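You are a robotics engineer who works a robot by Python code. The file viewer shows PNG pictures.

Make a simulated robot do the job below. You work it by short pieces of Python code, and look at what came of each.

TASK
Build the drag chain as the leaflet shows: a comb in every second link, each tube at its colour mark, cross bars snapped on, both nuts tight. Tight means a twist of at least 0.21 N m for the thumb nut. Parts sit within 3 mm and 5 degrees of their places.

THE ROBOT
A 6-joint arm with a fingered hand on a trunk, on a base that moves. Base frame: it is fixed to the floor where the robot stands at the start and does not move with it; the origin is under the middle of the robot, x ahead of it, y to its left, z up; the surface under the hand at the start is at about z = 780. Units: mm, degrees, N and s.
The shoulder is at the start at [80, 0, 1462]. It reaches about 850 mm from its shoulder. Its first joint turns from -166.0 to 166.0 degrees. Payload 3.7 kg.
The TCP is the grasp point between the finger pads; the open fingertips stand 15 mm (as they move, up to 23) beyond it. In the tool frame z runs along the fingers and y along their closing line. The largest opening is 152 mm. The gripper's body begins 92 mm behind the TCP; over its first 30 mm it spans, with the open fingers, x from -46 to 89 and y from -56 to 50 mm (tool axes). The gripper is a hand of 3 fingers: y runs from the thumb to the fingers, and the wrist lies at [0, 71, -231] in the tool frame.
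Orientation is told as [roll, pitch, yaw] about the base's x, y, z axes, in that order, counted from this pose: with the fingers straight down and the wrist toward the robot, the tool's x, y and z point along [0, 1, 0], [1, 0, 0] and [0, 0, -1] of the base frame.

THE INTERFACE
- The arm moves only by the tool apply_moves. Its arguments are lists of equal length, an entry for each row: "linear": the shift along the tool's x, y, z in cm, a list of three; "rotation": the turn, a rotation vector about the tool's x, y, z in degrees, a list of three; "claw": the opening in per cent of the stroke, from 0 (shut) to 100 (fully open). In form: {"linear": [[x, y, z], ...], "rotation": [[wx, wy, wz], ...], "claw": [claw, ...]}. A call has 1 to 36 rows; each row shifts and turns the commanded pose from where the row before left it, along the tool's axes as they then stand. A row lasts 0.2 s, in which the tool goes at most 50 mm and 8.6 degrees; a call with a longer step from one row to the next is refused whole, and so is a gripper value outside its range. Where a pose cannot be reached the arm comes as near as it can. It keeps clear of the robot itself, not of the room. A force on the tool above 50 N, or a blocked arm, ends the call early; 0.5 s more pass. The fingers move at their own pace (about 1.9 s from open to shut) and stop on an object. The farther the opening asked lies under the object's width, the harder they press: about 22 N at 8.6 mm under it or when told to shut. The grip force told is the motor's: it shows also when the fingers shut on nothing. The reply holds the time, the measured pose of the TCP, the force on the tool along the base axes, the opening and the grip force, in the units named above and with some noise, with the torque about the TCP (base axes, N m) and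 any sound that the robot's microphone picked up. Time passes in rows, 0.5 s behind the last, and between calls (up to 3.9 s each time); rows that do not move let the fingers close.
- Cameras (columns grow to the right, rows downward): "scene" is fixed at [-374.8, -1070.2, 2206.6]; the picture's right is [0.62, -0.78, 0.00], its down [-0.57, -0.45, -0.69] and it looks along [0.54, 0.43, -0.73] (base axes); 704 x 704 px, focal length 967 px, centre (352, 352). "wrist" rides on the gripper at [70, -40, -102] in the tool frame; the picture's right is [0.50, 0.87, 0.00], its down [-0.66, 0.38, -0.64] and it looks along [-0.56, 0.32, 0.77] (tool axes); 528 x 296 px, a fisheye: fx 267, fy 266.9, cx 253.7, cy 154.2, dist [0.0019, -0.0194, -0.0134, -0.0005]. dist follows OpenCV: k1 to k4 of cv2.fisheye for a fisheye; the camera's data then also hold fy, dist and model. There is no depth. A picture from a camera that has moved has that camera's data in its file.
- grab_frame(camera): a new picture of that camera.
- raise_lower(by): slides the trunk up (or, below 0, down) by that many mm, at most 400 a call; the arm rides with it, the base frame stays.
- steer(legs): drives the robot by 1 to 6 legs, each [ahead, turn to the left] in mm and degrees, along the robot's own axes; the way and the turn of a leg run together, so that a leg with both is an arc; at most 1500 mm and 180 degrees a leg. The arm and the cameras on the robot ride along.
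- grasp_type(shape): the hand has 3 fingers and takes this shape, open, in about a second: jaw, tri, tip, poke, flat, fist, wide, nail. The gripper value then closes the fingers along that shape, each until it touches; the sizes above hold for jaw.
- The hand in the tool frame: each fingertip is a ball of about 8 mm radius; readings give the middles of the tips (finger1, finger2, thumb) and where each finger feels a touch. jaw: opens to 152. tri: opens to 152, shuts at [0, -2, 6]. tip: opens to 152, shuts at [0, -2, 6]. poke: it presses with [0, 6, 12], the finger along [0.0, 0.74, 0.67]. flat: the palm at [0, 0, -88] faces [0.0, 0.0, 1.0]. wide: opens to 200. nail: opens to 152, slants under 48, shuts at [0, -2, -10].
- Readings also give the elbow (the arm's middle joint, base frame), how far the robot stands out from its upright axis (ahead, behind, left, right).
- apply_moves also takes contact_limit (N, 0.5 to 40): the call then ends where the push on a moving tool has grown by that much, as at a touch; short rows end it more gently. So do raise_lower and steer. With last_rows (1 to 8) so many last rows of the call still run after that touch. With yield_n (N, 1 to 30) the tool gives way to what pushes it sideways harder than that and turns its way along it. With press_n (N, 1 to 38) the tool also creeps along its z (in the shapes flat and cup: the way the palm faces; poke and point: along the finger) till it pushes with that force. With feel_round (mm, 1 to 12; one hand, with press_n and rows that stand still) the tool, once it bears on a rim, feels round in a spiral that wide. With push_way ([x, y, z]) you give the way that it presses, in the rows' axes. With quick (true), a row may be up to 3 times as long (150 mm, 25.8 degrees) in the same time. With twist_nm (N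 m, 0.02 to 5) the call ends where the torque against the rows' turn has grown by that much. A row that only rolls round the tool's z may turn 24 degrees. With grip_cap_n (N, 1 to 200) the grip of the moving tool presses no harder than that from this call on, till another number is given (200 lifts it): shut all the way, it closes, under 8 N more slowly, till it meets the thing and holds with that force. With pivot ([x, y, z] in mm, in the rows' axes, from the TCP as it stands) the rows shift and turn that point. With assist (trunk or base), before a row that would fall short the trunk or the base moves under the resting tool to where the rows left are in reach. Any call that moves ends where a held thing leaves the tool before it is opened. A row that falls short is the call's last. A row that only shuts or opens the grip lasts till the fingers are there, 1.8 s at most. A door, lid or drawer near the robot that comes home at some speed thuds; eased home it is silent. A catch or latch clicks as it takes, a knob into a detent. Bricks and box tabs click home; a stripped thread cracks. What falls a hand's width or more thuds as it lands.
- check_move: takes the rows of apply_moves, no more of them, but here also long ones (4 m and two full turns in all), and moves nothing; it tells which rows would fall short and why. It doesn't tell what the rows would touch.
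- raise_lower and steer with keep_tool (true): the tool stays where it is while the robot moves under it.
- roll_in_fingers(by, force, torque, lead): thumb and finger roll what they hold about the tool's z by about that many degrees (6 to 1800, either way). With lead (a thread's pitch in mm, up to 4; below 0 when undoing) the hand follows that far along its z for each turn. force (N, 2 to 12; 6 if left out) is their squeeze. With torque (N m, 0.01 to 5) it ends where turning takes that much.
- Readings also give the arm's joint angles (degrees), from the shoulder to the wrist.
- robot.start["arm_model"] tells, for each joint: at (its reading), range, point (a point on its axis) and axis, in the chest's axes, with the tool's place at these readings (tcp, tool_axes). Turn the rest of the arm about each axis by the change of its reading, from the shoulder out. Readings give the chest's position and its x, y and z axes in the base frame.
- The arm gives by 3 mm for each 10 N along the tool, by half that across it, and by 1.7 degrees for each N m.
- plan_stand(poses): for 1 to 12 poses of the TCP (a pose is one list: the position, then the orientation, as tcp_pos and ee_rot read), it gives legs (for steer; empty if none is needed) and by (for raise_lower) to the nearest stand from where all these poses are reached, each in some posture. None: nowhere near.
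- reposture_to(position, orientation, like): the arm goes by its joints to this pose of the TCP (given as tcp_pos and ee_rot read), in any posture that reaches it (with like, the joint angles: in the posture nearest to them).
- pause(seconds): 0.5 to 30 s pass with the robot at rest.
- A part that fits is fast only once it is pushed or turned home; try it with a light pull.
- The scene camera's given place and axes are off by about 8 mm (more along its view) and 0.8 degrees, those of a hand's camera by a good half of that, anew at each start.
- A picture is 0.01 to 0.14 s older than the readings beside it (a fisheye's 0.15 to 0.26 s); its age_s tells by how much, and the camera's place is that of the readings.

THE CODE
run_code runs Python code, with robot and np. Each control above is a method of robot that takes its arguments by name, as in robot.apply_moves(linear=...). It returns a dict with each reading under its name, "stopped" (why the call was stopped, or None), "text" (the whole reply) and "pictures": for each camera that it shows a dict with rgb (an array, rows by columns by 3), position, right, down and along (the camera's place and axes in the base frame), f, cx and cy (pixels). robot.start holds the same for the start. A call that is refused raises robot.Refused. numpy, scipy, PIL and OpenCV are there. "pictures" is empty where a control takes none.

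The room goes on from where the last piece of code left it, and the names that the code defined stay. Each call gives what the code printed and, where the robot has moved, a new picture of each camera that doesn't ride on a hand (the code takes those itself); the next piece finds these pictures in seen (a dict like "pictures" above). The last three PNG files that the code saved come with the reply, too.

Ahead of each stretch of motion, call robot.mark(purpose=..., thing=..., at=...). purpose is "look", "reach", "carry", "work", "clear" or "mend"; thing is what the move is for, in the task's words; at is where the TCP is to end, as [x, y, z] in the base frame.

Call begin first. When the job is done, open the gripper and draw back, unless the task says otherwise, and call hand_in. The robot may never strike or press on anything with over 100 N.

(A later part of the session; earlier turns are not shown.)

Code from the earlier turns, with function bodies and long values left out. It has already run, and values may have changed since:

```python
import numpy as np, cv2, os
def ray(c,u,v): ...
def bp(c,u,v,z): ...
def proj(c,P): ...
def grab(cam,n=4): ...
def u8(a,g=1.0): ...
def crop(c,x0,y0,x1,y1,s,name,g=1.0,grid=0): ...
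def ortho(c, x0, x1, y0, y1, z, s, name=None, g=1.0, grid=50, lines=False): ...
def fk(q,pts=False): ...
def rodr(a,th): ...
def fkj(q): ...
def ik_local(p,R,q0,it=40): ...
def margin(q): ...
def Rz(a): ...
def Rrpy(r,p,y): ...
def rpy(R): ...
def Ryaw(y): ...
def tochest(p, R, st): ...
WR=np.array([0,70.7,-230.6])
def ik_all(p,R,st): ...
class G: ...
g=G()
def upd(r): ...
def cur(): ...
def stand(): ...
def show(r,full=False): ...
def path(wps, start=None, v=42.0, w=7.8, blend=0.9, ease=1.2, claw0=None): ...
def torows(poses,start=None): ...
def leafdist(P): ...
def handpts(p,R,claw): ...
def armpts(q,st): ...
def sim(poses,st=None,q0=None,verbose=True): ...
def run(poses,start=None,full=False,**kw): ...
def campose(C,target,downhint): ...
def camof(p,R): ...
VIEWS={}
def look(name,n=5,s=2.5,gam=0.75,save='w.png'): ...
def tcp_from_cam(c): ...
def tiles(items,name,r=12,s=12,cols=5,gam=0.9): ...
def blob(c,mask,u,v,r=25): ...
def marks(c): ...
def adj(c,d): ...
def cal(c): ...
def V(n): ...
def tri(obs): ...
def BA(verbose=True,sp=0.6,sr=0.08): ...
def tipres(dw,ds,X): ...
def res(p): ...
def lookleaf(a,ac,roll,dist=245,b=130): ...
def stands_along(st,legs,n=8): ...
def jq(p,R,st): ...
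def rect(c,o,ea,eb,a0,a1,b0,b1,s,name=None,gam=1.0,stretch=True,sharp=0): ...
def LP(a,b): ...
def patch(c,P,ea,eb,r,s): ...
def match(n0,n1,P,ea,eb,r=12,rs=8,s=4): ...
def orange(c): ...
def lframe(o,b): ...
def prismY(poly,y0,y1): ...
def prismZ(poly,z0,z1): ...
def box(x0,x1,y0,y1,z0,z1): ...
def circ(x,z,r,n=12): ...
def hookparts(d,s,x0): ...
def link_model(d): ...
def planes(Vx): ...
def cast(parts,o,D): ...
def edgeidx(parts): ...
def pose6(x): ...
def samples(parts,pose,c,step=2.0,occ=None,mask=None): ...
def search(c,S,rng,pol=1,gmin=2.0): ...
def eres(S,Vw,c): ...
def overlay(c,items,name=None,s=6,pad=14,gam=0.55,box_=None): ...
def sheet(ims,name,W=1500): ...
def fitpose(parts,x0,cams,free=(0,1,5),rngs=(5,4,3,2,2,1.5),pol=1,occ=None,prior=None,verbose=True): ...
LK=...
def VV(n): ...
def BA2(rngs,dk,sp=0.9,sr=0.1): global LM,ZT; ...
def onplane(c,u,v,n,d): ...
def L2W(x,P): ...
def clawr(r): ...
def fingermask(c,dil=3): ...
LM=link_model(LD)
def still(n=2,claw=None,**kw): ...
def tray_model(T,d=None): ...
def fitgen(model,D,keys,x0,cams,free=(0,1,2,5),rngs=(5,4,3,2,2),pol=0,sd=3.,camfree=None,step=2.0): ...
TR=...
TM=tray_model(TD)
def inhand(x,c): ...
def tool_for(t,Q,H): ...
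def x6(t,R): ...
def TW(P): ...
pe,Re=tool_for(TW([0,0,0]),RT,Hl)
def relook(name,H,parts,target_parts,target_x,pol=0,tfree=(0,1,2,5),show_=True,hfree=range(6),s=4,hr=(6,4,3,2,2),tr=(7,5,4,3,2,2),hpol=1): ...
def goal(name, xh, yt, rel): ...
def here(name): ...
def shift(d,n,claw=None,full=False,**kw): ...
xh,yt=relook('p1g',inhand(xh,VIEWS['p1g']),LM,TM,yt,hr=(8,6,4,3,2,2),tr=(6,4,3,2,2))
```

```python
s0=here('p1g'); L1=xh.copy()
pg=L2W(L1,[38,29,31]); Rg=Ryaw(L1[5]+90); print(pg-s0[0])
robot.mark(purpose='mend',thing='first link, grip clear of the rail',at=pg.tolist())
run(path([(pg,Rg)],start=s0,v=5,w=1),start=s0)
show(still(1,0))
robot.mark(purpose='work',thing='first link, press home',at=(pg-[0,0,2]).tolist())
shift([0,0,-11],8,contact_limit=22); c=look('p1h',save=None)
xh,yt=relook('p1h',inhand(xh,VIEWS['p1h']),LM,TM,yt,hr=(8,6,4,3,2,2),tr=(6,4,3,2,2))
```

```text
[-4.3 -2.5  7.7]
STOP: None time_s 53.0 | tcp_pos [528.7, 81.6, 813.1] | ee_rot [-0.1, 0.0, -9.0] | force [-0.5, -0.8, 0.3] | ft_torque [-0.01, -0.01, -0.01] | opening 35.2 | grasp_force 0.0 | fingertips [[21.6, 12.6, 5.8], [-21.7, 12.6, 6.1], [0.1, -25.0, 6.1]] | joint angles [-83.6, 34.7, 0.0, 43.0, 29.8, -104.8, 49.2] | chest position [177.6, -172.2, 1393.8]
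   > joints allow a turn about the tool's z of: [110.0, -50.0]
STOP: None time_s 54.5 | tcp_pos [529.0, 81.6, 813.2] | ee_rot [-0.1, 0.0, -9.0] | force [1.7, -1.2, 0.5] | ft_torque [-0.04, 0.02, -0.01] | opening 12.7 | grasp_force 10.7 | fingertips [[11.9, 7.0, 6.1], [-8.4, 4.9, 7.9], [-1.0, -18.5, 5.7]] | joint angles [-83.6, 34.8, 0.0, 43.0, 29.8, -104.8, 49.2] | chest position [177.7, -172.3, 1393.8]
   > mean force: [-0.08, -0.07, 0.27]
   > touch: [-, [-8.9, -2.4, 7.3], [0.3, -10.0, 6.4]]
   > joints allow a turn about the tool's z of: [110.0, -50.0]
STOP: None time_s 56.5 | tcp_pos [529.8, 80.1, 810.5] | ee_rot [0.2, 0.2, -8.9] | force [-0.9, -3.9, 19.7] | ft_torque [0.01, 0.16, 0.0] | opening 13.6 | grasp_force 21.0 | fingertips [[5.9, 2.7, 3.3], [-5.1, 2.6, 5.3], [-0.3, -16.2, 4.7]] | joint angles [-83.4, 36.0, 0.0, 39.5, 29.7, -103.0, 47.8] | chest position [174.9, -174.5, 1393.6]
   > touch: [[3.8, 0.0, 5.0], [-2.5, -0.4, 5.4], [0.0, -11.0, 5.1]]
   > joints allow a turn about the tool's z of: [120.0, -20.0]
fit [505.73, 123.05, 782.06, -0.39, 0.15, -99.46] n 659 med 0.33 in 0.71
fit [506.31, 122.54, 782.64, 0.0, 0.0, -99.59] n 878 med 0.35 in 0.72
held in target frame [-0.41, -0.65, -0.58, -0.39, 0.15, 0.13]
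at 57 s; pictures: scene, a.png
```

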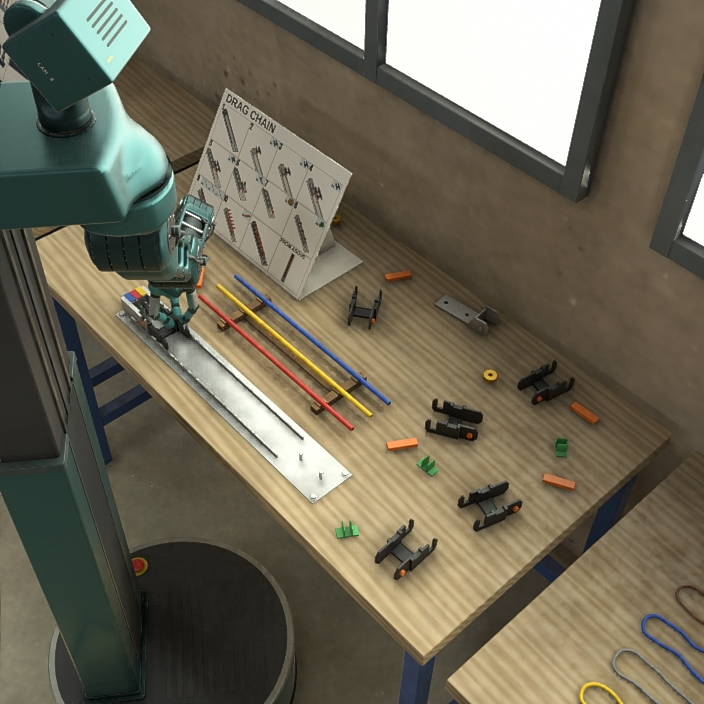

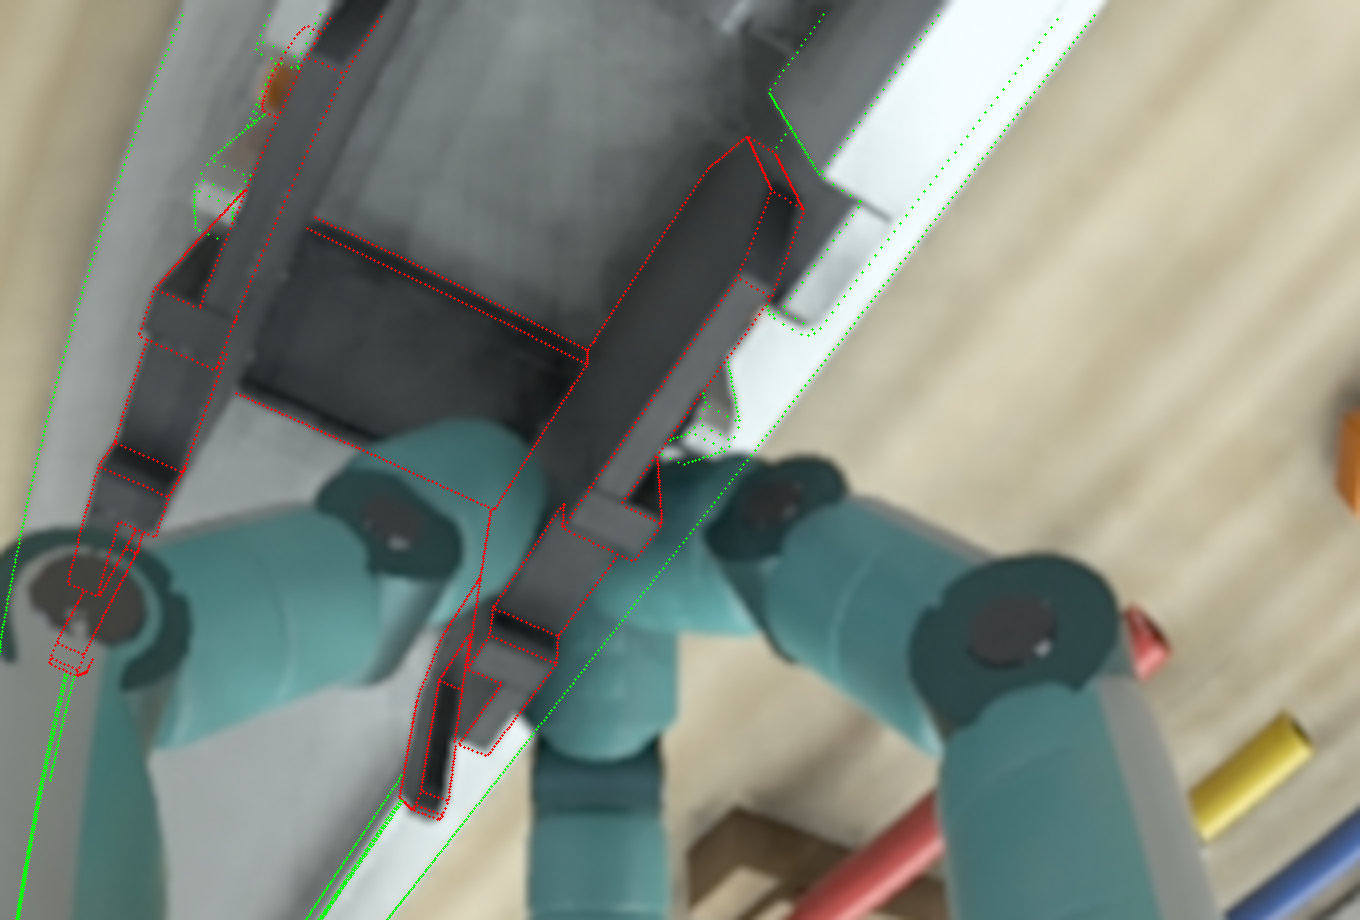

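```python
robot.mark(purpose='work',thing='first link, light pull',at=(pg+[0,0,2]).tolist())
shift([0,0,12],6); c=look('p1i',save=None)
xh,yt=relook('p1i',inhand(xh,VIEWS['p1h']),LM,TM,yt,hr=(8,6,4,3,2,2),tr=(6,4,3,2,2))
```

```text
STOP: None time_s 58.1 | tcp_pos [529.4, 80.4, 813.6] | ee_rot [-0.1, -0.1, -9.1] | force [2.3, -1.9, -0.1] | ft_torque [-0.07, -0.05, -0.05] | opening 13.2 | grasp_force 22.0 | fingertips [[5.9, 2.7, 3.3], [-5.1, 2.6, 5.3], [-0.3, -16.2, 4.7]] | joint angles [-83.5, 34.4, 0.0, 43.9, 29.8, -105.2, 49.5] | chest position [177.1, -172.9, 1394.8]
   > touch: [-, [-3.2, -0.4, 5.2], [0.6, -11.5, 4.7]]
   > joints allow a turn about the tool's z of: [110.0, -80.0]
fit [507.37, 123.64, 784.21, 1.57, -0.21, -100.2] n 682 med 0.37 in 0.72
fit [506.99, 123.82, 783.81, 0.0, 0.0, -99.56] n 898 med 0.39 in 0.70
held in target frame [0.11, 0.41, 0.41, 1.57, -0.21, -0.63]
at 58 s; pictures: scene, a.png
```

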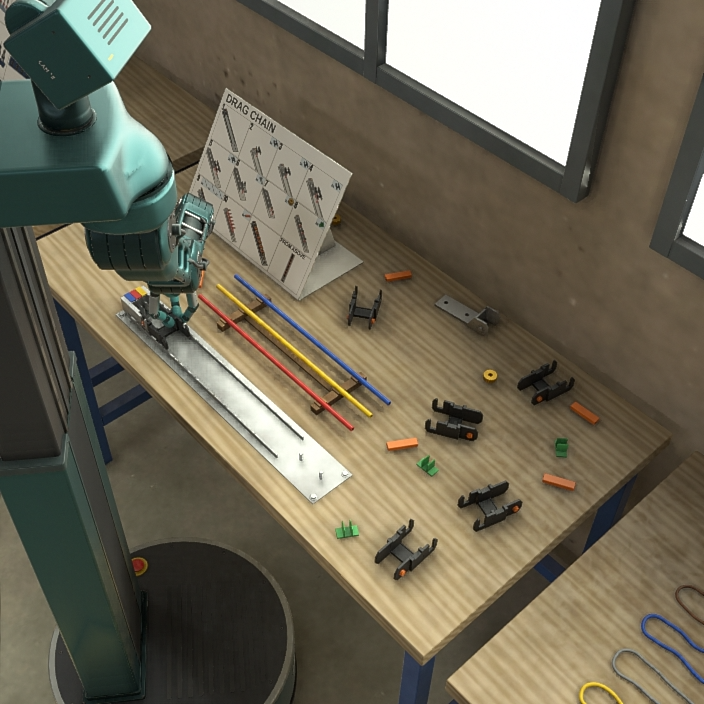

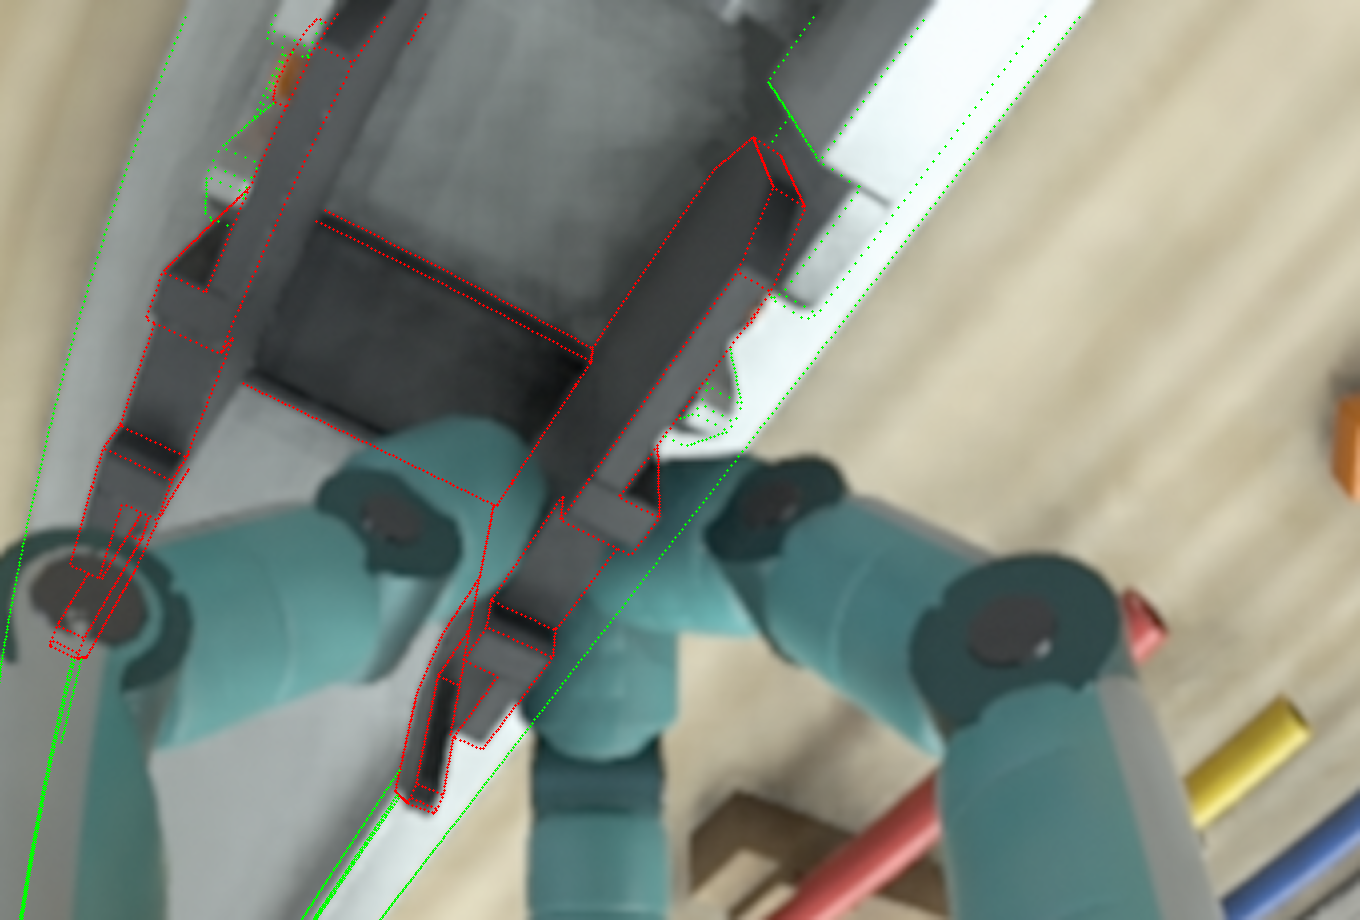

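```python
robot.mark(purpose='work',thing='first link, press home',at=(pg-[0,0,3]).tolist())
shift([0,0,-19],8); show(still(2)); c=look('p1j',save=None)
xh,yt=relook('p1j',inhand(xh,VIEWS['p1i']),LM,TM,yt,hr=(8,6,4,3,2,2),tr=(6,4,3,2,2))
```

```text
STOP: None time_s 60.0 | tcp_pos [529.4, 81.0, 807.9] | ee_rot [0.2, 0.2, -9.0] | force [-1.4, -6.7, 30.9] | ft_torque [0.01, 0.22, 0.01] | opening 14.4 | grasp_force 21.3 | fingertips [[5.6, 3.6, 1.8], [-5.5, 2.9, 3.9], [-0.3, -16.2, 4.7]] | joint angles [-83.4, 37.4, 0.0, 35.9, 29.6, -101.2, 46.8] | chest position [173.1, -175.8, 1393.5]
   > touch: [-, -, [0.6, -12.7, 4.5]]
   > joints allow a turn about the tool's z of: [120.0, -10.0]
STOP: None time_s 60.5 | tcp_pos [529.4, 81.0, 807.7] | ee_rot [0.2, 0.2, -9.0] | force [-0.8, -6.9, 30.8] | ft_torque [-0.01, 0.18, 0.01] | opening 14.4 | grasp_force 22.8 | fingertips [[5.6, 3.6, 1.8], [-5.5, 2.9, 3.9], [-0.3, -16.2, 4.7]] | joint angles [-83.4, 37.4, 0.0, 36.0, 29.5, -101.2, 46.8] | chest position [173.1, -175.7, 1393.3]
   > mean force: [-0.99, -6.63, 30.05]
   > touch: [-, -, [-0.1, -12.8, 5.6]]
   > joints allow a turn about the tool's z of: [120.0, -10.0]
fit [506.76, 122.99, 781.76, -0.23, 0.21, -99.53] n 679 med 0.38 in 0.72
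fit [507.28, 122.68, 782.39, 0.0, 0.0, -99.56] n 855 med 0.35 in 0.72
held in target frame [-0.22, -0.57, -0.63, -0.23, 0.21, 0.03]
at 61 s; pictures: scene, a.png
```

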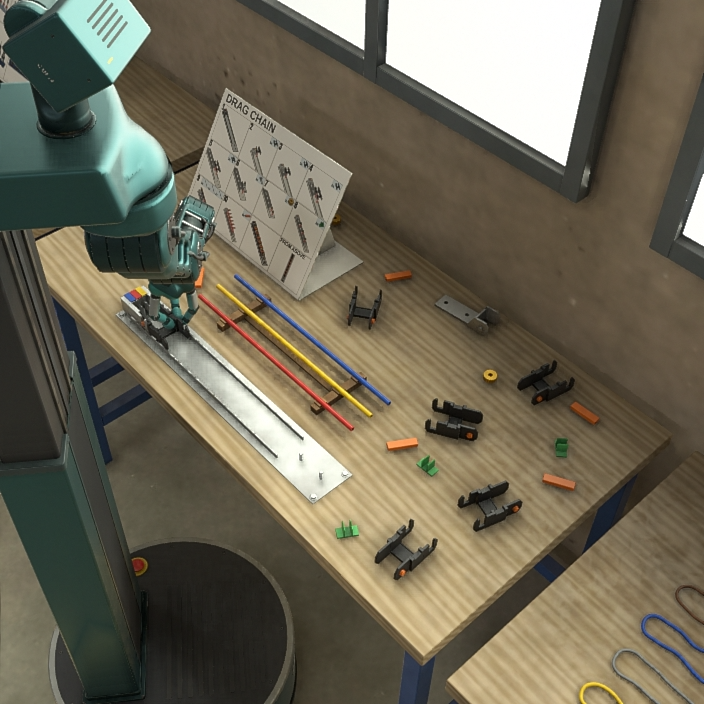

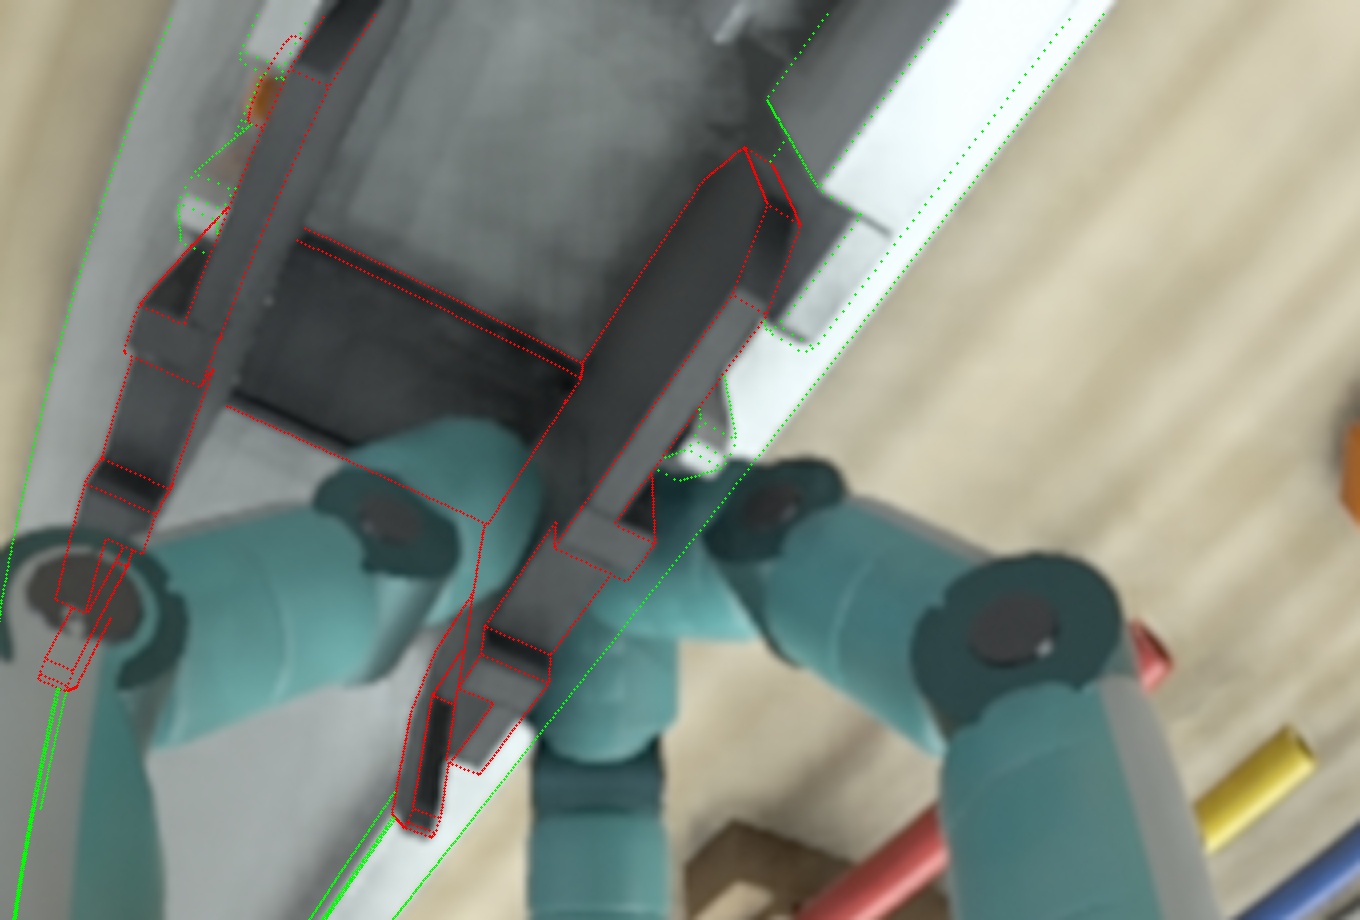

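```python
robot.mark(purpose='work',thing='first link, light pull',at=(pg+[0,0,1]).tolist())
shift([0,0,19],7); c=look('p1k',save=None)
xh,yt=relook('p1k',inhand(xh,VIEWS['p1j']),LM,TM,yt,hr=(8,6,4,3,2,2),tr=(6,4,3,2,2),show_=False)
```

```text
STOP: None time_s 62.3 | tcp_pos [530.1, 81.3, 813.9] | ee_rot [-0.2, -0.1, -9.1] | force [1.8, -1.2, 0.0] | ft_torque [-0.06, -0.02, -0.02] | opening 13.5 | grasp_force 22.1 | fingertips [[6.5, 2.9, 1.2], [-5.5, 2.9, 3.9], [0.3, -16.5, 4.9]] | joint angles [-83.5, 34.8, 0.0, 43.1, 29.8, -104.9, 49.3] | chest position [179.3, -173.9, 1393.8]
   > touch: [-, -, [0.1, -11.4, 5.3]]
   > joints allow a turn about the tool's z of: [110.0, -50.0]
fit [507.66, 122.44, 785.85, 1.53, -0.69, -100.39] n 703 med 0.41 in 0.73
fit [507.24, 122.87, 784.63, 0.0, 0.0, -99.6] n 896 med 0.38 in 0.70
held in target frame [0.36, 0.48, 1.22, 1.53, -0.69, -0.79]
at 62 s; pictures: scene
```

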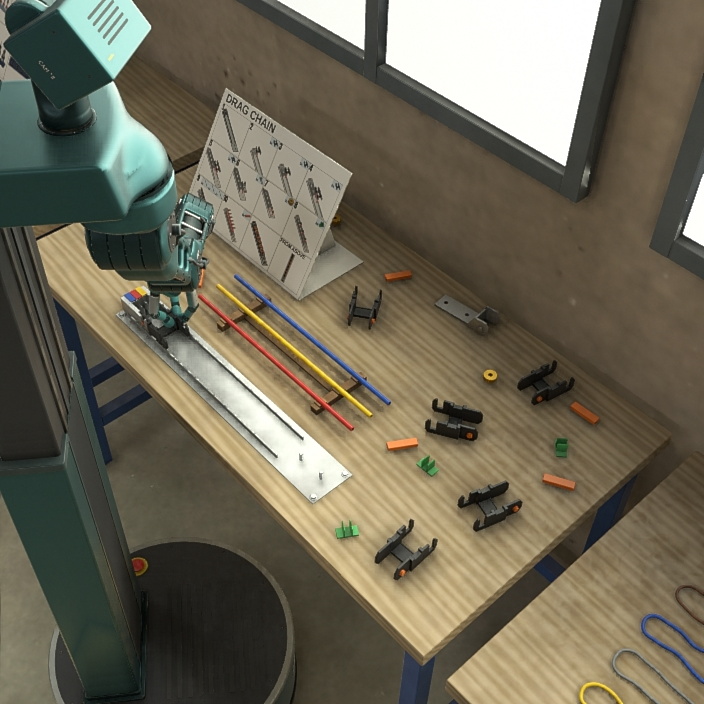

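```python
robot.mark(purpose='clear',thing='first link',at=(cur()[0]-[0,0,2]).tolist())
shift([0,0,-2.5],2); show(still(2,22))
def wrap(a): return (a+180)%360-180
def linkgrasp(x,m,Z=29.5,X=39.):
    # m: hand yaw relative to the link = 90+60m ; the lone finger is inside the link
    side=1 if m%2==0 else -1
    return L2W(x,[X,side*28.7,Z]),Ryaw(x[5]+90+60*m)
def slotx(i): return np.r_[TW([70*(i-1),0,0]),0,0,TR[5]]
def zr(p,R,st,dz=(0,50),mg=6):
    ok=[]
    for zc in range(1180,1480,10):
        s=[ik_all(p+[0,0,d],R,st[:3]+(zc,)) for d in dz]
        if all(s) and min(margin(q[1]) for q in s)>=mg and all(q[1][3]>24 for q in s):
            A,ra=armpts(s[0][1],st[:3]+(zc,))
            if (A[:,2]-ra).min()>850: ok.append(zc)
    return (ok[0],ok[-1]) if ok else None
def rel(p,R,st):
    sh=np.array(st[:2])+80*Rz(st[2])[:2,0]; w=(p+R@WR)[:2]-sh; return int(wrap(rpy(R)[2]-np.degrees(np.arctan2(w[1],w[0]))))
st=stand()
for m in range(6):
    print('m',m,'place',[(i,rel(*linkgrasp(slotx(i),m),st),zr(*linkgrasp(slotx(i),m),st)) for i in range(2,7)])
    print('    pick',[(k,rel(*linkgrasp(LK[k],m),st),zr(*linkgrasp(LK[k],m),st)) for k in 'acdef'])
```

```text
STOP: None time_s 62.9 | tcp_pos [530.0, 81.9, 810.5] | ee_rot [-0.1, -0.1, -9.1] | force [2.8, -0.8, 0.6] | ft_torque [0.02, 0.03, -0.01] | opening 13.5 | grasp_force 22.1 | fingertips [[6.5, 2.9, 1.2], [-5.5, 2.9, 3.9], [0.3, -16.5, 4.9]] | joint angles [-83.6, 34.9, 0.0, 42.2, 29.7, -104.2, 48.9] | chest position [179.4, -173.9, 1393.9]
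   > touch: [-, -, [0.6, -12.3, 5.4]]
   > joints allow a turn about the tool's z of: [110.0, -40.0]
STOP: None time_s 64.4 | tcp_pos [529.2, 82.1, 811.3] | ee_rot [-0.1, 0.0, -9.1] | force [-0.5, -0.7, -0.4] | ft_torque [-0.02, -0.02, 0.0] | opening 34.5 | grasp_force 0.1 | fingertips [[21.6, 13.4, 5.7], [-21.4, 13.1, 6.0], [-0.2, -25.3, 6.4]] | joint angles [-83.6, 34.8, 0.0, 42.3, 29.8, -104.2, 48.9] | chest position [178.9, -173.7, 1393.9]
   > mean force: [1.93, -0.34, 0.29]
   > joints allow a turn about the tool's z of: [110.0, -40.0]
m 0 place [(2, -42, None), (3, -34, None), (4, -24, None), (5, -13, None), (6, 0, None)]
    pick [('a', 102, (1180, 1290)), ('c', -116, (1180, 1410)), ('d', 92, None), ('e', -53, None), ('f', 143, (1250, 1470))]
m 1 place [(2, 2, None), (3, 8, None), (4, 16, None), (5, 28, None), (6, 43, None)]
    pick [('a', 174, None), ('c', -62, None), ('d', 160, None), ('e', -3, None), ('f', -140, (1230, 1470))]
m 2 place [(2, 60, (1440, 1470)), (3, 66, (1440, 1470)), (4, 75, (1420, 1470)), (5, 86, (1370, 1470)), (6, 102, (1320, 1470))]
    pick [('a', -124, (1180, 1330)), ('c', -3, None), ('d', -138, None), ('e', 54, None), ('f', -79, (1370, 1470))]
m 3 place [(2, 111, (1280, 1470)), (3, 117, (1280, 1470)), (4, 128, (1310, 1470)), (5, 147, (1340, 1470)), (6, 178, None)]
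    pick [('a', -59, None), ('c', 45, None), ('d', -72, None), ('e', 108, (1180, 1370)), ('f', -22, None)]
m 4 place [(2, -167, (1420, 1470)), (3, -156, (1270, 1470)), (4, -141, (1270, 1470)), (5, -123, (1290, 1470)), (6, -103, (1310, 1470))]
    pick [('a', -9, None), ('c', 108, (1190, 1400)), ('d', -19, None), ('e', -178, None), ('f', 25, None)]
m 5 place [(2, -105, (1300, 1470)), (3, -94, (1340, 1470)), (4, -80, (1400, 1470)), (5, -62, (1460, 1470)), (6, -44, None)]
    pick [('a', 49, None), ('c', 169, (1420, 1420)), ('d', 39, None), ('e', -117, (1180, 1380)), ('f', 84, (1330, 1450))]
at 64 s; pictures: scene
```

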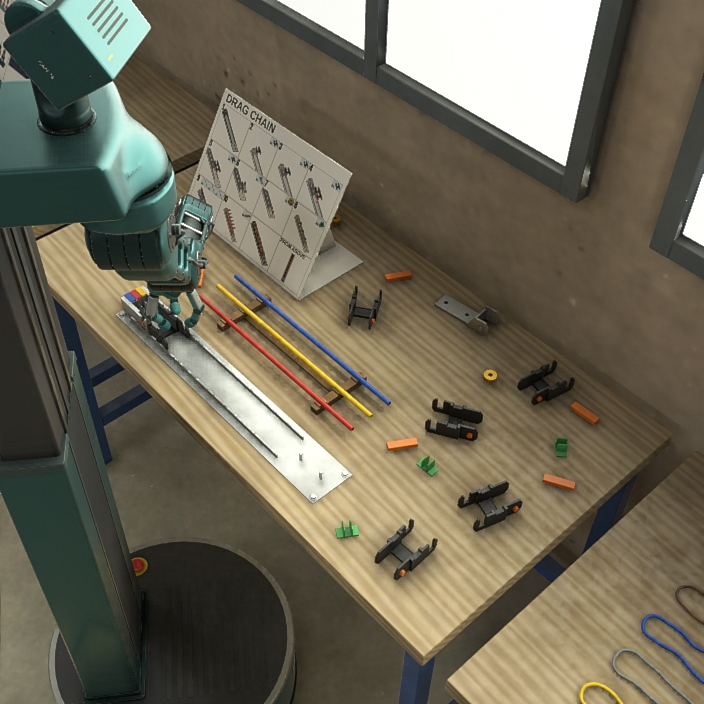

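```python
p0,R0=cur()
robot.mark(purpose='clear',thing='first link',at=(p0+[0,0,36]).tolist())
run(path([(p0+[0,0,36],R0)],v=20)); c=look('p1z',save=None)
xh,yt=relook('p1z',inhand(slotx(1),VIEWS['p1z']),LM,TM,TR,hr=(6,4,3,2,2),tr=(6,4,3,2,2))
pg,Rg=linkgrasp(LK['e'],5); print(pg,rpy(Rg))
p0,R0=cur()
ps=path([(p0+[0,-25,22],Ryaw(-28)),((560,-300,890),Ryaw(-105)),(pg+[0,0,78],Rg,24)],blend=1.2); q,bad=sim(ps)
if not bad:
    robot.mark(purpose='reach',thing='second link',at=pg.tolist())
    run(ps); show(robot.raise_lower(by=-24)); c=look('e1')
    xe=fitpose(LM,LK['e'],[VV('e1')],free=(0,1,2,5),rngs=(8,6,4,3,2,2)); overlay(VV('e1'),[(LM,pose6(xe))],'b.png',s=5); print(LK['e'])
```

```text
STOP: None time_s 65.5 | tcp_pos [530.2, 80.7, 849.3] | ee_rot [-0.1, 0.0, -9.1] | force [0.3, 0.5, 0.0] | ft_torque [0.0, -0.02, -0.04] | opening 34.5 | grasp_force 0.1 | fingertips [[21.6, 13.4, 5.7], [-21.4, 13.1, 6.0], [-0.2, -25.3, 6.4]] | joint angles [-83.5, 32.2, 0.0, 55.6, 31.6, -113.5, 54.6] | chest position [178.8, -173.6, 1393.9]
   > joints allow a turn about the tool's z of: [110.0, 0.0]
fit [506.14, 122.56, 781.68, 0.19, -0.18, -99.75] n 679 med 0.33 in 0.73
fit [506.55, 122.86, 783.39, 0.0, 0.0, -99.5] n 1097 med 0.47 in 0.68
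held in target frame [0.36, -0.35, -1.72, 0.19, -0.18, -0.25]
[ 567.1 -645.2  807.5] [   0.     0.  -175.9]
rows 23 margin 0 maxdq 9 leaflet 199 armlow 990 end [14.0, 37.0, 55.0, 36.0, -74.0, 113.0] BAD [(4, [-70.0, 16.0, 88.0, 41.0, -115.0, 83.0]), (5, [-64.0, 13.0, 93.0, 42.0, -115.0, 86.0]), (6, [-58.0, 10.0, 98.0, 42.0, -115.0, 88.0]), (7, [-52.0, 8.0, 101.0, 43.0, -115.0, 90.0])]
at 65 s; pictures: scene, a.png
```

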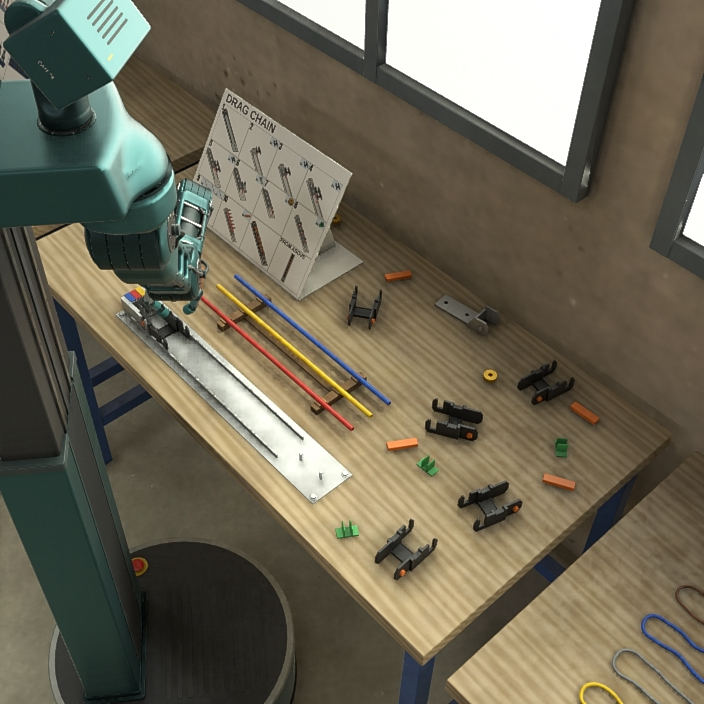

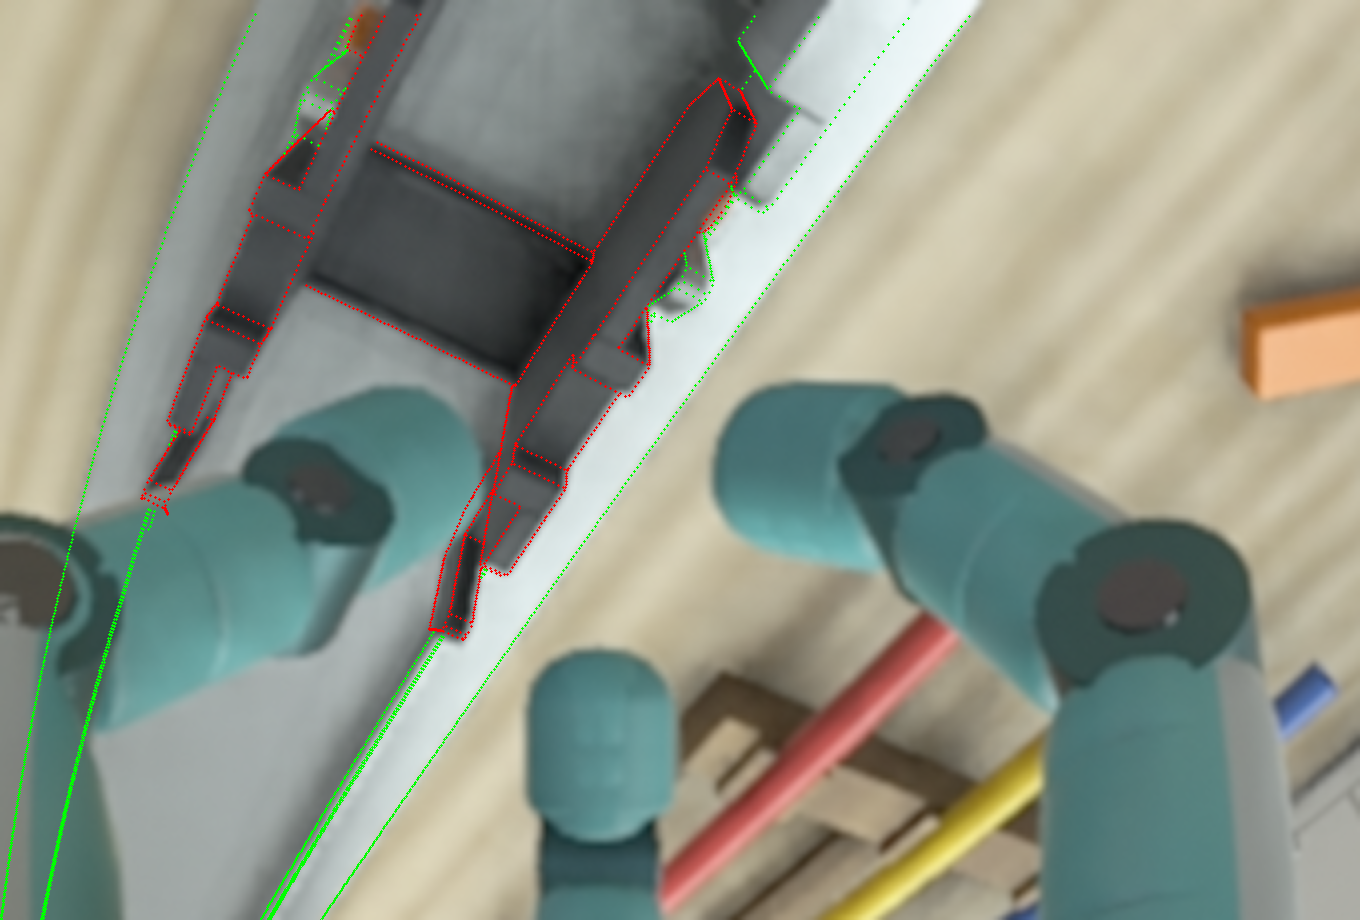

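```python
from scipy.ndimage import maximum_filter1d,gaussian_filter1d
def lean(p,R,st,a):
    sh=np.array(st[:2])+80*Rz(st[2])[:2,0]; d=p[:2]-sh; d/=np.linalg.norm(d)
    return rodr(np.array([d[1],-d[0],0]),np.radians(a))@R
def tpath(wps,start=None,st=None,lim=-109,**kw):
    st=st or stand(); start=start if start is not None else cur()
    k=dict(kw); k['v']=kw.get('v',42)/3; k['w']=kw.get('w',7.8)/3; k['blend']=kw.get('blend',1.2)*3; k['ease']=0.01
    ps=path(wps,start=start,**k); need=[]
    for p,R,c in ps:
        a=0
        while a<50:
            s=ik_all(p,lean(p,R,st,a),st)
            if s and s[1][5]>=lim: break
            if not s and a==0: break
            a+=1
        need.append(a)
    need=np.array(need,float)
    if need.max()==0: return path(wps,start=start,**{'blend':1.2,**kw})
    n=len(need); t=gaussian_filter1d(maximum_filter1d(need,9),3,mode='nearest'); i=np.arange(n)
    t=np.minimum(t,np.minimum((i+1)*1.6,(n-1-i)*1.6)); print('lean max %.0f'%t.max())
    return path([(p,lean(p,R,st,a),c) for (p,R,c),a in zip(ps,t)],start=start,v=kw.get('v',42),w=kw.get('w',7.8),blend=0.3)
p0,R0=cur()
ps=tpath([(p0+[0,-25,18],Ryaw(-32)),((560,-300,885),Ryaw(-112)),(pg+[0,0,78],Rg,24)]); q,bad=sim(ps)
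if not bad:
    robot.mark(purpose='reach',thing='second link',at=pg.tolist())
    run(ps); show(robot.raise_lower(by=-24)); c=look('e1')
    xe=fitpose(LM,LK['e'],[VV('e1')],free=(0,1,2,5),rngs=(8,6,4,3,2,2)); overlay(VV('e1'),[(LM,pose6(xe))],'b.png',s=5); print(LK['e'])
```

```text
lean max 12
rows 24 margin 1 maxdq 11 leaflet 197 armlow 986 end [14.0, 37.0, 55.0, 36.0, -74.0, 113.0]  
STOP: None time_s 70.9 | tcp_pos [562.1, -645.0, 883.2] | ee_rot [0.0, -0.2, -175.8] | force [0.8, 0.2, -0.1] | ft_torque [0.02, 0.02, -0.05] | opening 35.9 | grasp_force 0.0 | fingertips [[21.6, 13.4, 5.7], [-23.6, 12.2, 5.9], [-0.2, -26.1, 6.4]] | joint angles [14.4, 36.6, 0.0, 54.9, 36.3, -74.2, 112.6] | chest position [177.2, -174.0, 1392.7]
   > joints allow a turn about the tool's z of: [50.0, -30.0]
STOP: None time_s 71.9 | tcp_pos [563.3, -644.0, 858.6] | ee_rot [0.0, -0.2, -175.8] | force [0.2, -0.5, -0.1] | ft_torque [-0.05, 0.01, -0.01] | opening 35.9 | grasp_force 0.0 | fingertips [[21.6, 13.4, 5.7], [-23.6, 12.2, 5.9], [-0.2, -26.1, 6.4]] | joint angles [14.3, 36.5, 0.0, 55.2, 36.2, -74.3, 112.7] | chest position [177.2, -173.0, 1369.8]
fit [589.84, -688.12, 779.53, 0.0, 0.0, 154.11] n 636 med 0.27 in 0.77
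[ 589.7 -688.   778.     0.     0.   154.1]
at 72 s; pictures: scene, w.png, b.png
```

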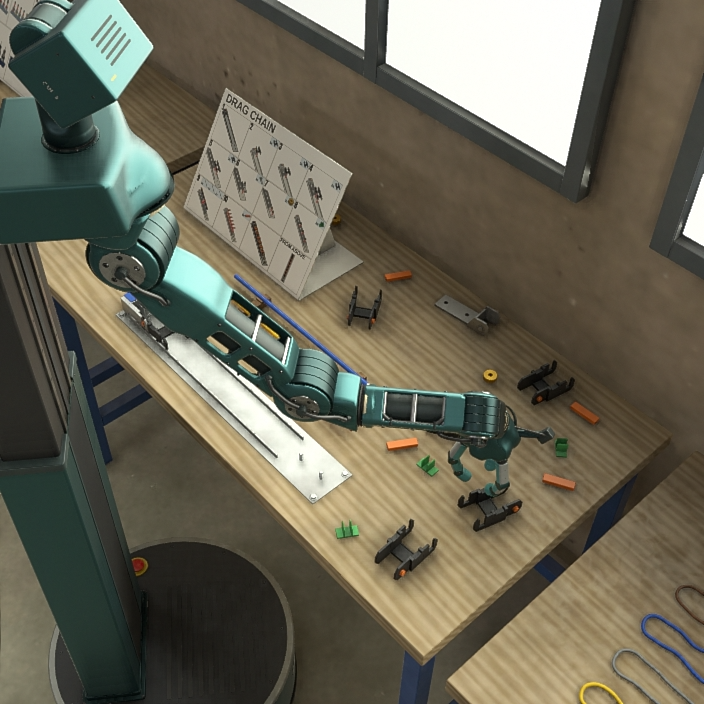

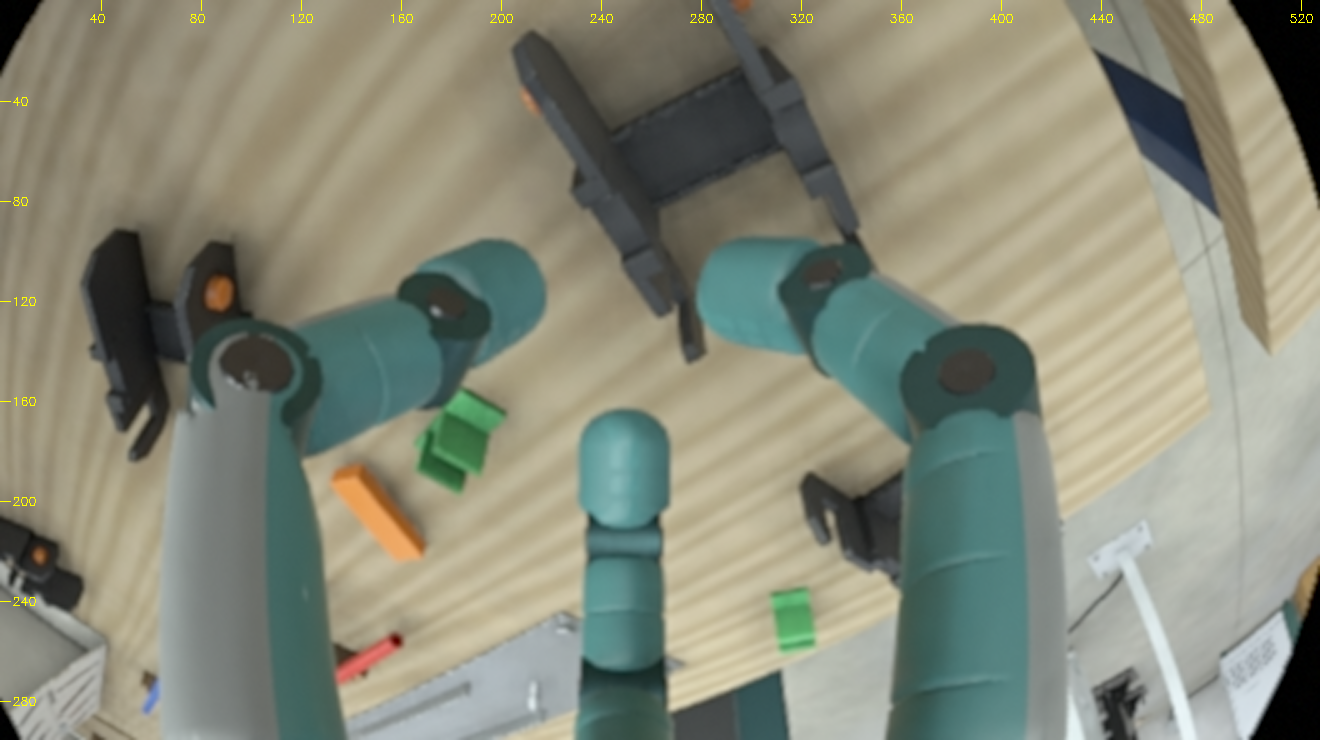

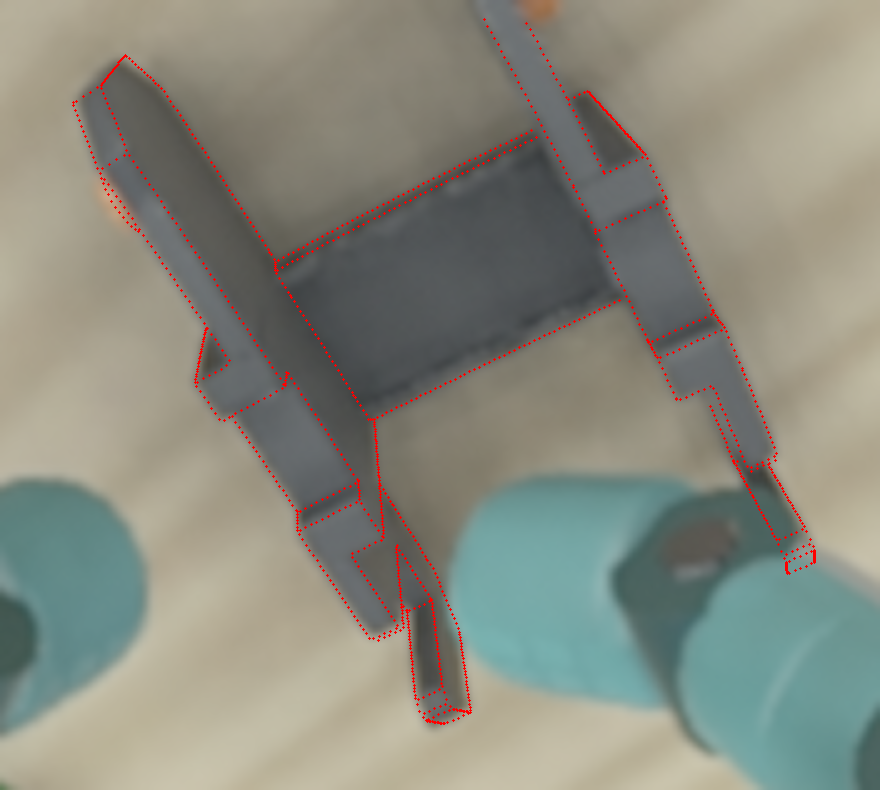

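```python
def picklink(name,x,m,thing,tag):
    s0=here(name); pg,Rg=linkgrasp(x,m)
    ps=path([(pg+[0,0,27],Rg,24),(pg,Rg,24)],start=s0,v=16,blend=0.6); q,bad=sim(ps); assert not bad
    robot.mark(purpose='reach',thing=thing,at=pg.round(1).tolist())
    run(ps,start=s0); show(still(3,0)); look(tag,save=None)
    x3=fitpose(LM,x,[VV(tag)],free=range(6),rngs=(8,6,4,3,2,2)); overlay(VV(tag),[(LM,pose6(x3))],'a.png',s=4)
    H=inhand(x3,VIEWS[tag]); print('in hand',H[0]); return H
Hl=picklink('e1',xe,5,'second link','e2')
```

```text
rows 5 margin 33 maxdq 6 leaflet 555 armlow 1026 end [14.0, 41.0, 35.0, 40.0, -62.0, 103.0]  
STOP: None time_s 73.3 | tcp_pos [567.1, -644.1, 810.1] | ee_rot [0.1, 0.2, -176.1] | force [0.0, -0.7, 0.5] | ft_torque [0.01, -0.04, -0.01] | opening 36.3 | grasp_force 0.1 | fingertips [[21.6, 13.4, 5.7], [-23.6, 12.2, 5.9], [-0.2, -26.1, 6.4]] | joint angles [14.1, 40.3, 0.0, 36.9, 40.1, -62.3, 103.3] | chest position [177.6, -173.1, 1369.8]
   > joints allow a turn about the tool's z of: [50.0, -10.0]
STOP: None time_s 75.2 | tcp_pos [567.4, -643.9, 810.6] | ee_rot [0.2, 0.2, -176.0] | force [0.1, 1.1, 0.7] | ft_torque [0.0, 0.03, 0.02] | opening 9.2 | grasp_force 21.7 | fingertips [[14.9, 8.8, 7.0], [-5.6, 3.7, 4.0], [-0.4, -8.7, 2.8]] | joint angles [14.0, 40.2, 0.0, 37.2, 40.0, -62.4, 103.5] | chest position [177.5, -173.0, 1369.8]
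   > mean force: [-0.1, 0.1, 0.48]
   > touch: [[8.6, 6.0, 7.1], [-1.4, 6.2, 7.4], [2.7, -4.5, 3.0]]
   > joints allow a turn about the tool's z of: [50.0, -10.0]
fit [591.62, -688.81, 780.1, -2.28, -0.07, 155.48] n 715 med 0.33 in 0.77
in hand [ 44.6 -20.2  29.6]
at 75 s; pictures: scene, a.png
```

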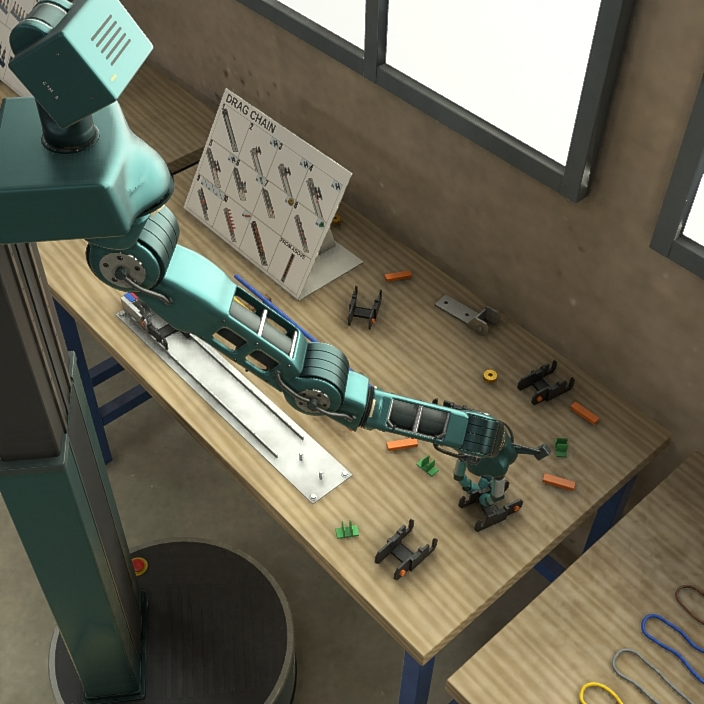

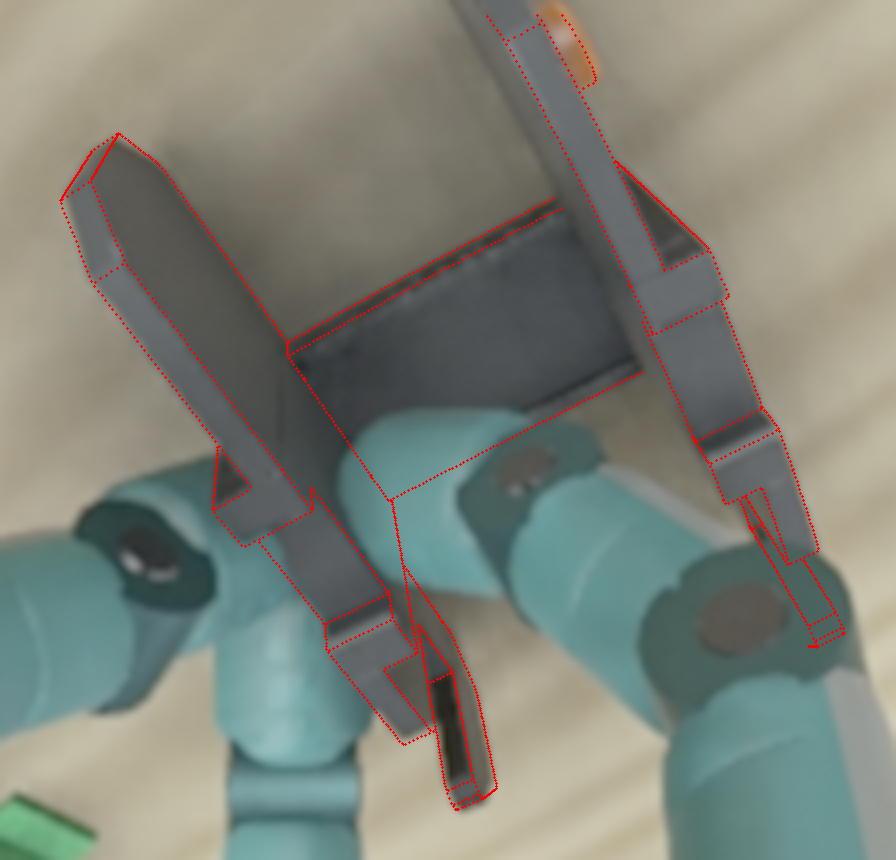

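```python
TR[5]=-99.4; TR[:3]=[506.7,122.7,782.5]; RT=pose6(TR)[1]
def placed_parts(n):
    return [v+[70*i,0,0] for i in range(n) for v in LM]
def measure(tag,H,i,tr=(7,5,4,3,2,2),hr=(8,6,4,3,2,2),y0=None,parts=None):
    # held link against link i-1
    parts=parts or LM
    c=VV(tag); p,R=here(tag); x=fitpose(parts,x6(p+R@H[0],R@H[1]),[c],free=range(6),rngs=hr); t,Q=pose6(x); held=[v@Q.T+t for v in parts]
    prevw=[v@RT.T+TR[:3] for v in placed_parts(i-1)]
    yt=fitpose(TM,TR,[c],free=(0,1,2,5),rngs=tr,pol=0,occ=held+prevw,prior=[2,2,1,1,1,0.3]); ty,Qy=pose6(yt)
    if y0 is None: y0=x6(ty+Qy@[70*(i-2),0,0],Qy)
    yl=fitpose(LM,y0,[c],free=(0,1,2,5),rngs=tr,occ=held,prior=[3,3,0.7,1,1,0.6]); tl,Ql=pose6(yl)
    y=x6(tl+Ql@[70,0,0],Qy)
    print('prev link in tray',np.round(x6(Qy.T@(tl-ty),Qy.T@Ql),2).tolist(),'slot in tray',np.round(Qy.T@(y[:3]-ty),2).tolist())
    print('HELD vs slot',np.round(x6(Qy.T@(t-y[:3]),Qy.T@Q),2).tolist())
    overlay(c,[(parts,(t,Q)),(LM,(tl,Ql),held),(TM,(ty,Qy),held+prevw)],'a.png',s=4,box_=(70,0,440,260),gam=0.6)
    g.yl=yl
    return x,y
def carry(H,i,vias,thing,tag,hover=43,parts=None):
    ph,Rh=tool_for(TW([70*(i-1)+1,0,hover]),RT,H); p0,R0=cur()
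    ps=tpath([(p0+[0,0,50],R0)]+vias+[(ph+[0,0,10],Rh),(ph,Rh)]); q,bad=sim(ps); assert not bad
    robot.mark(purpose='carry',thing=thing,at=(ph-[0,0,hover]).round(1).tolist())
    run(ps); look(tag,save=None); return measure(tag,H,i,parts=parts)
xh,yt=carry(Hl,2,[((520,-320,872),Ryaw(-125))],'second link','p2a')
```

```text
rows 19 margin 9 maxdq 13 leaflet 241 armlow 959 end [-82.0, 1.0, 109.0, 36.0, -93.0, 115.0]  
STOP: None time_s 79.6 | tcp_pos [459.2, 16.8, 854.5] | ee_rot [2.3, -0.9, -71.0] | force [-1.7, -0.8, -0.7] | ft_torque [0.05, 0.04, 0.02] | opening 9.2 | grasp_force 22.3 | fingertips [[14.9, 8.8, 7.0], [-5.9, 3.2, 3.9], [-0.4, -6.7, 2.4]] | joint angles [-81.5, 0.8, 0.0, 109.3, 36.1, -93.0, 115.1] | chest position [177.6, -173.1, 1369.8]
   > touch: [[10.3, 5.9, 7.1], [-1.5, 4.4, 8.5], [2.0, -2.8, 2.9]]
   > joints allow a turn about the tool's z of: [50.0, -30.0]
fit [495.91, 53.3, 826.25, -2.11, 1.92, -98.6] n 743 med 0.35 in 0.78
fit [505.2, 122.78, 777.54, 0.0, 0.0, -99.33] n 522 med 0.41 in 0.73
fit [506.38, 123.25, 781.51, 0.0, 0.0, -99.39] n 149 med 0.17 in 0.89
prev link in tray [-0.66, 1.09, 3.97, 0.0, 0.0, -0.06] slot in tray [69.34, 1.02, 3.97]
HELD vs slot [0.72, 1.08, 44.74, -2.11, 1.92, 0.73]
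at 80 s; pictures: scene, a.png
```

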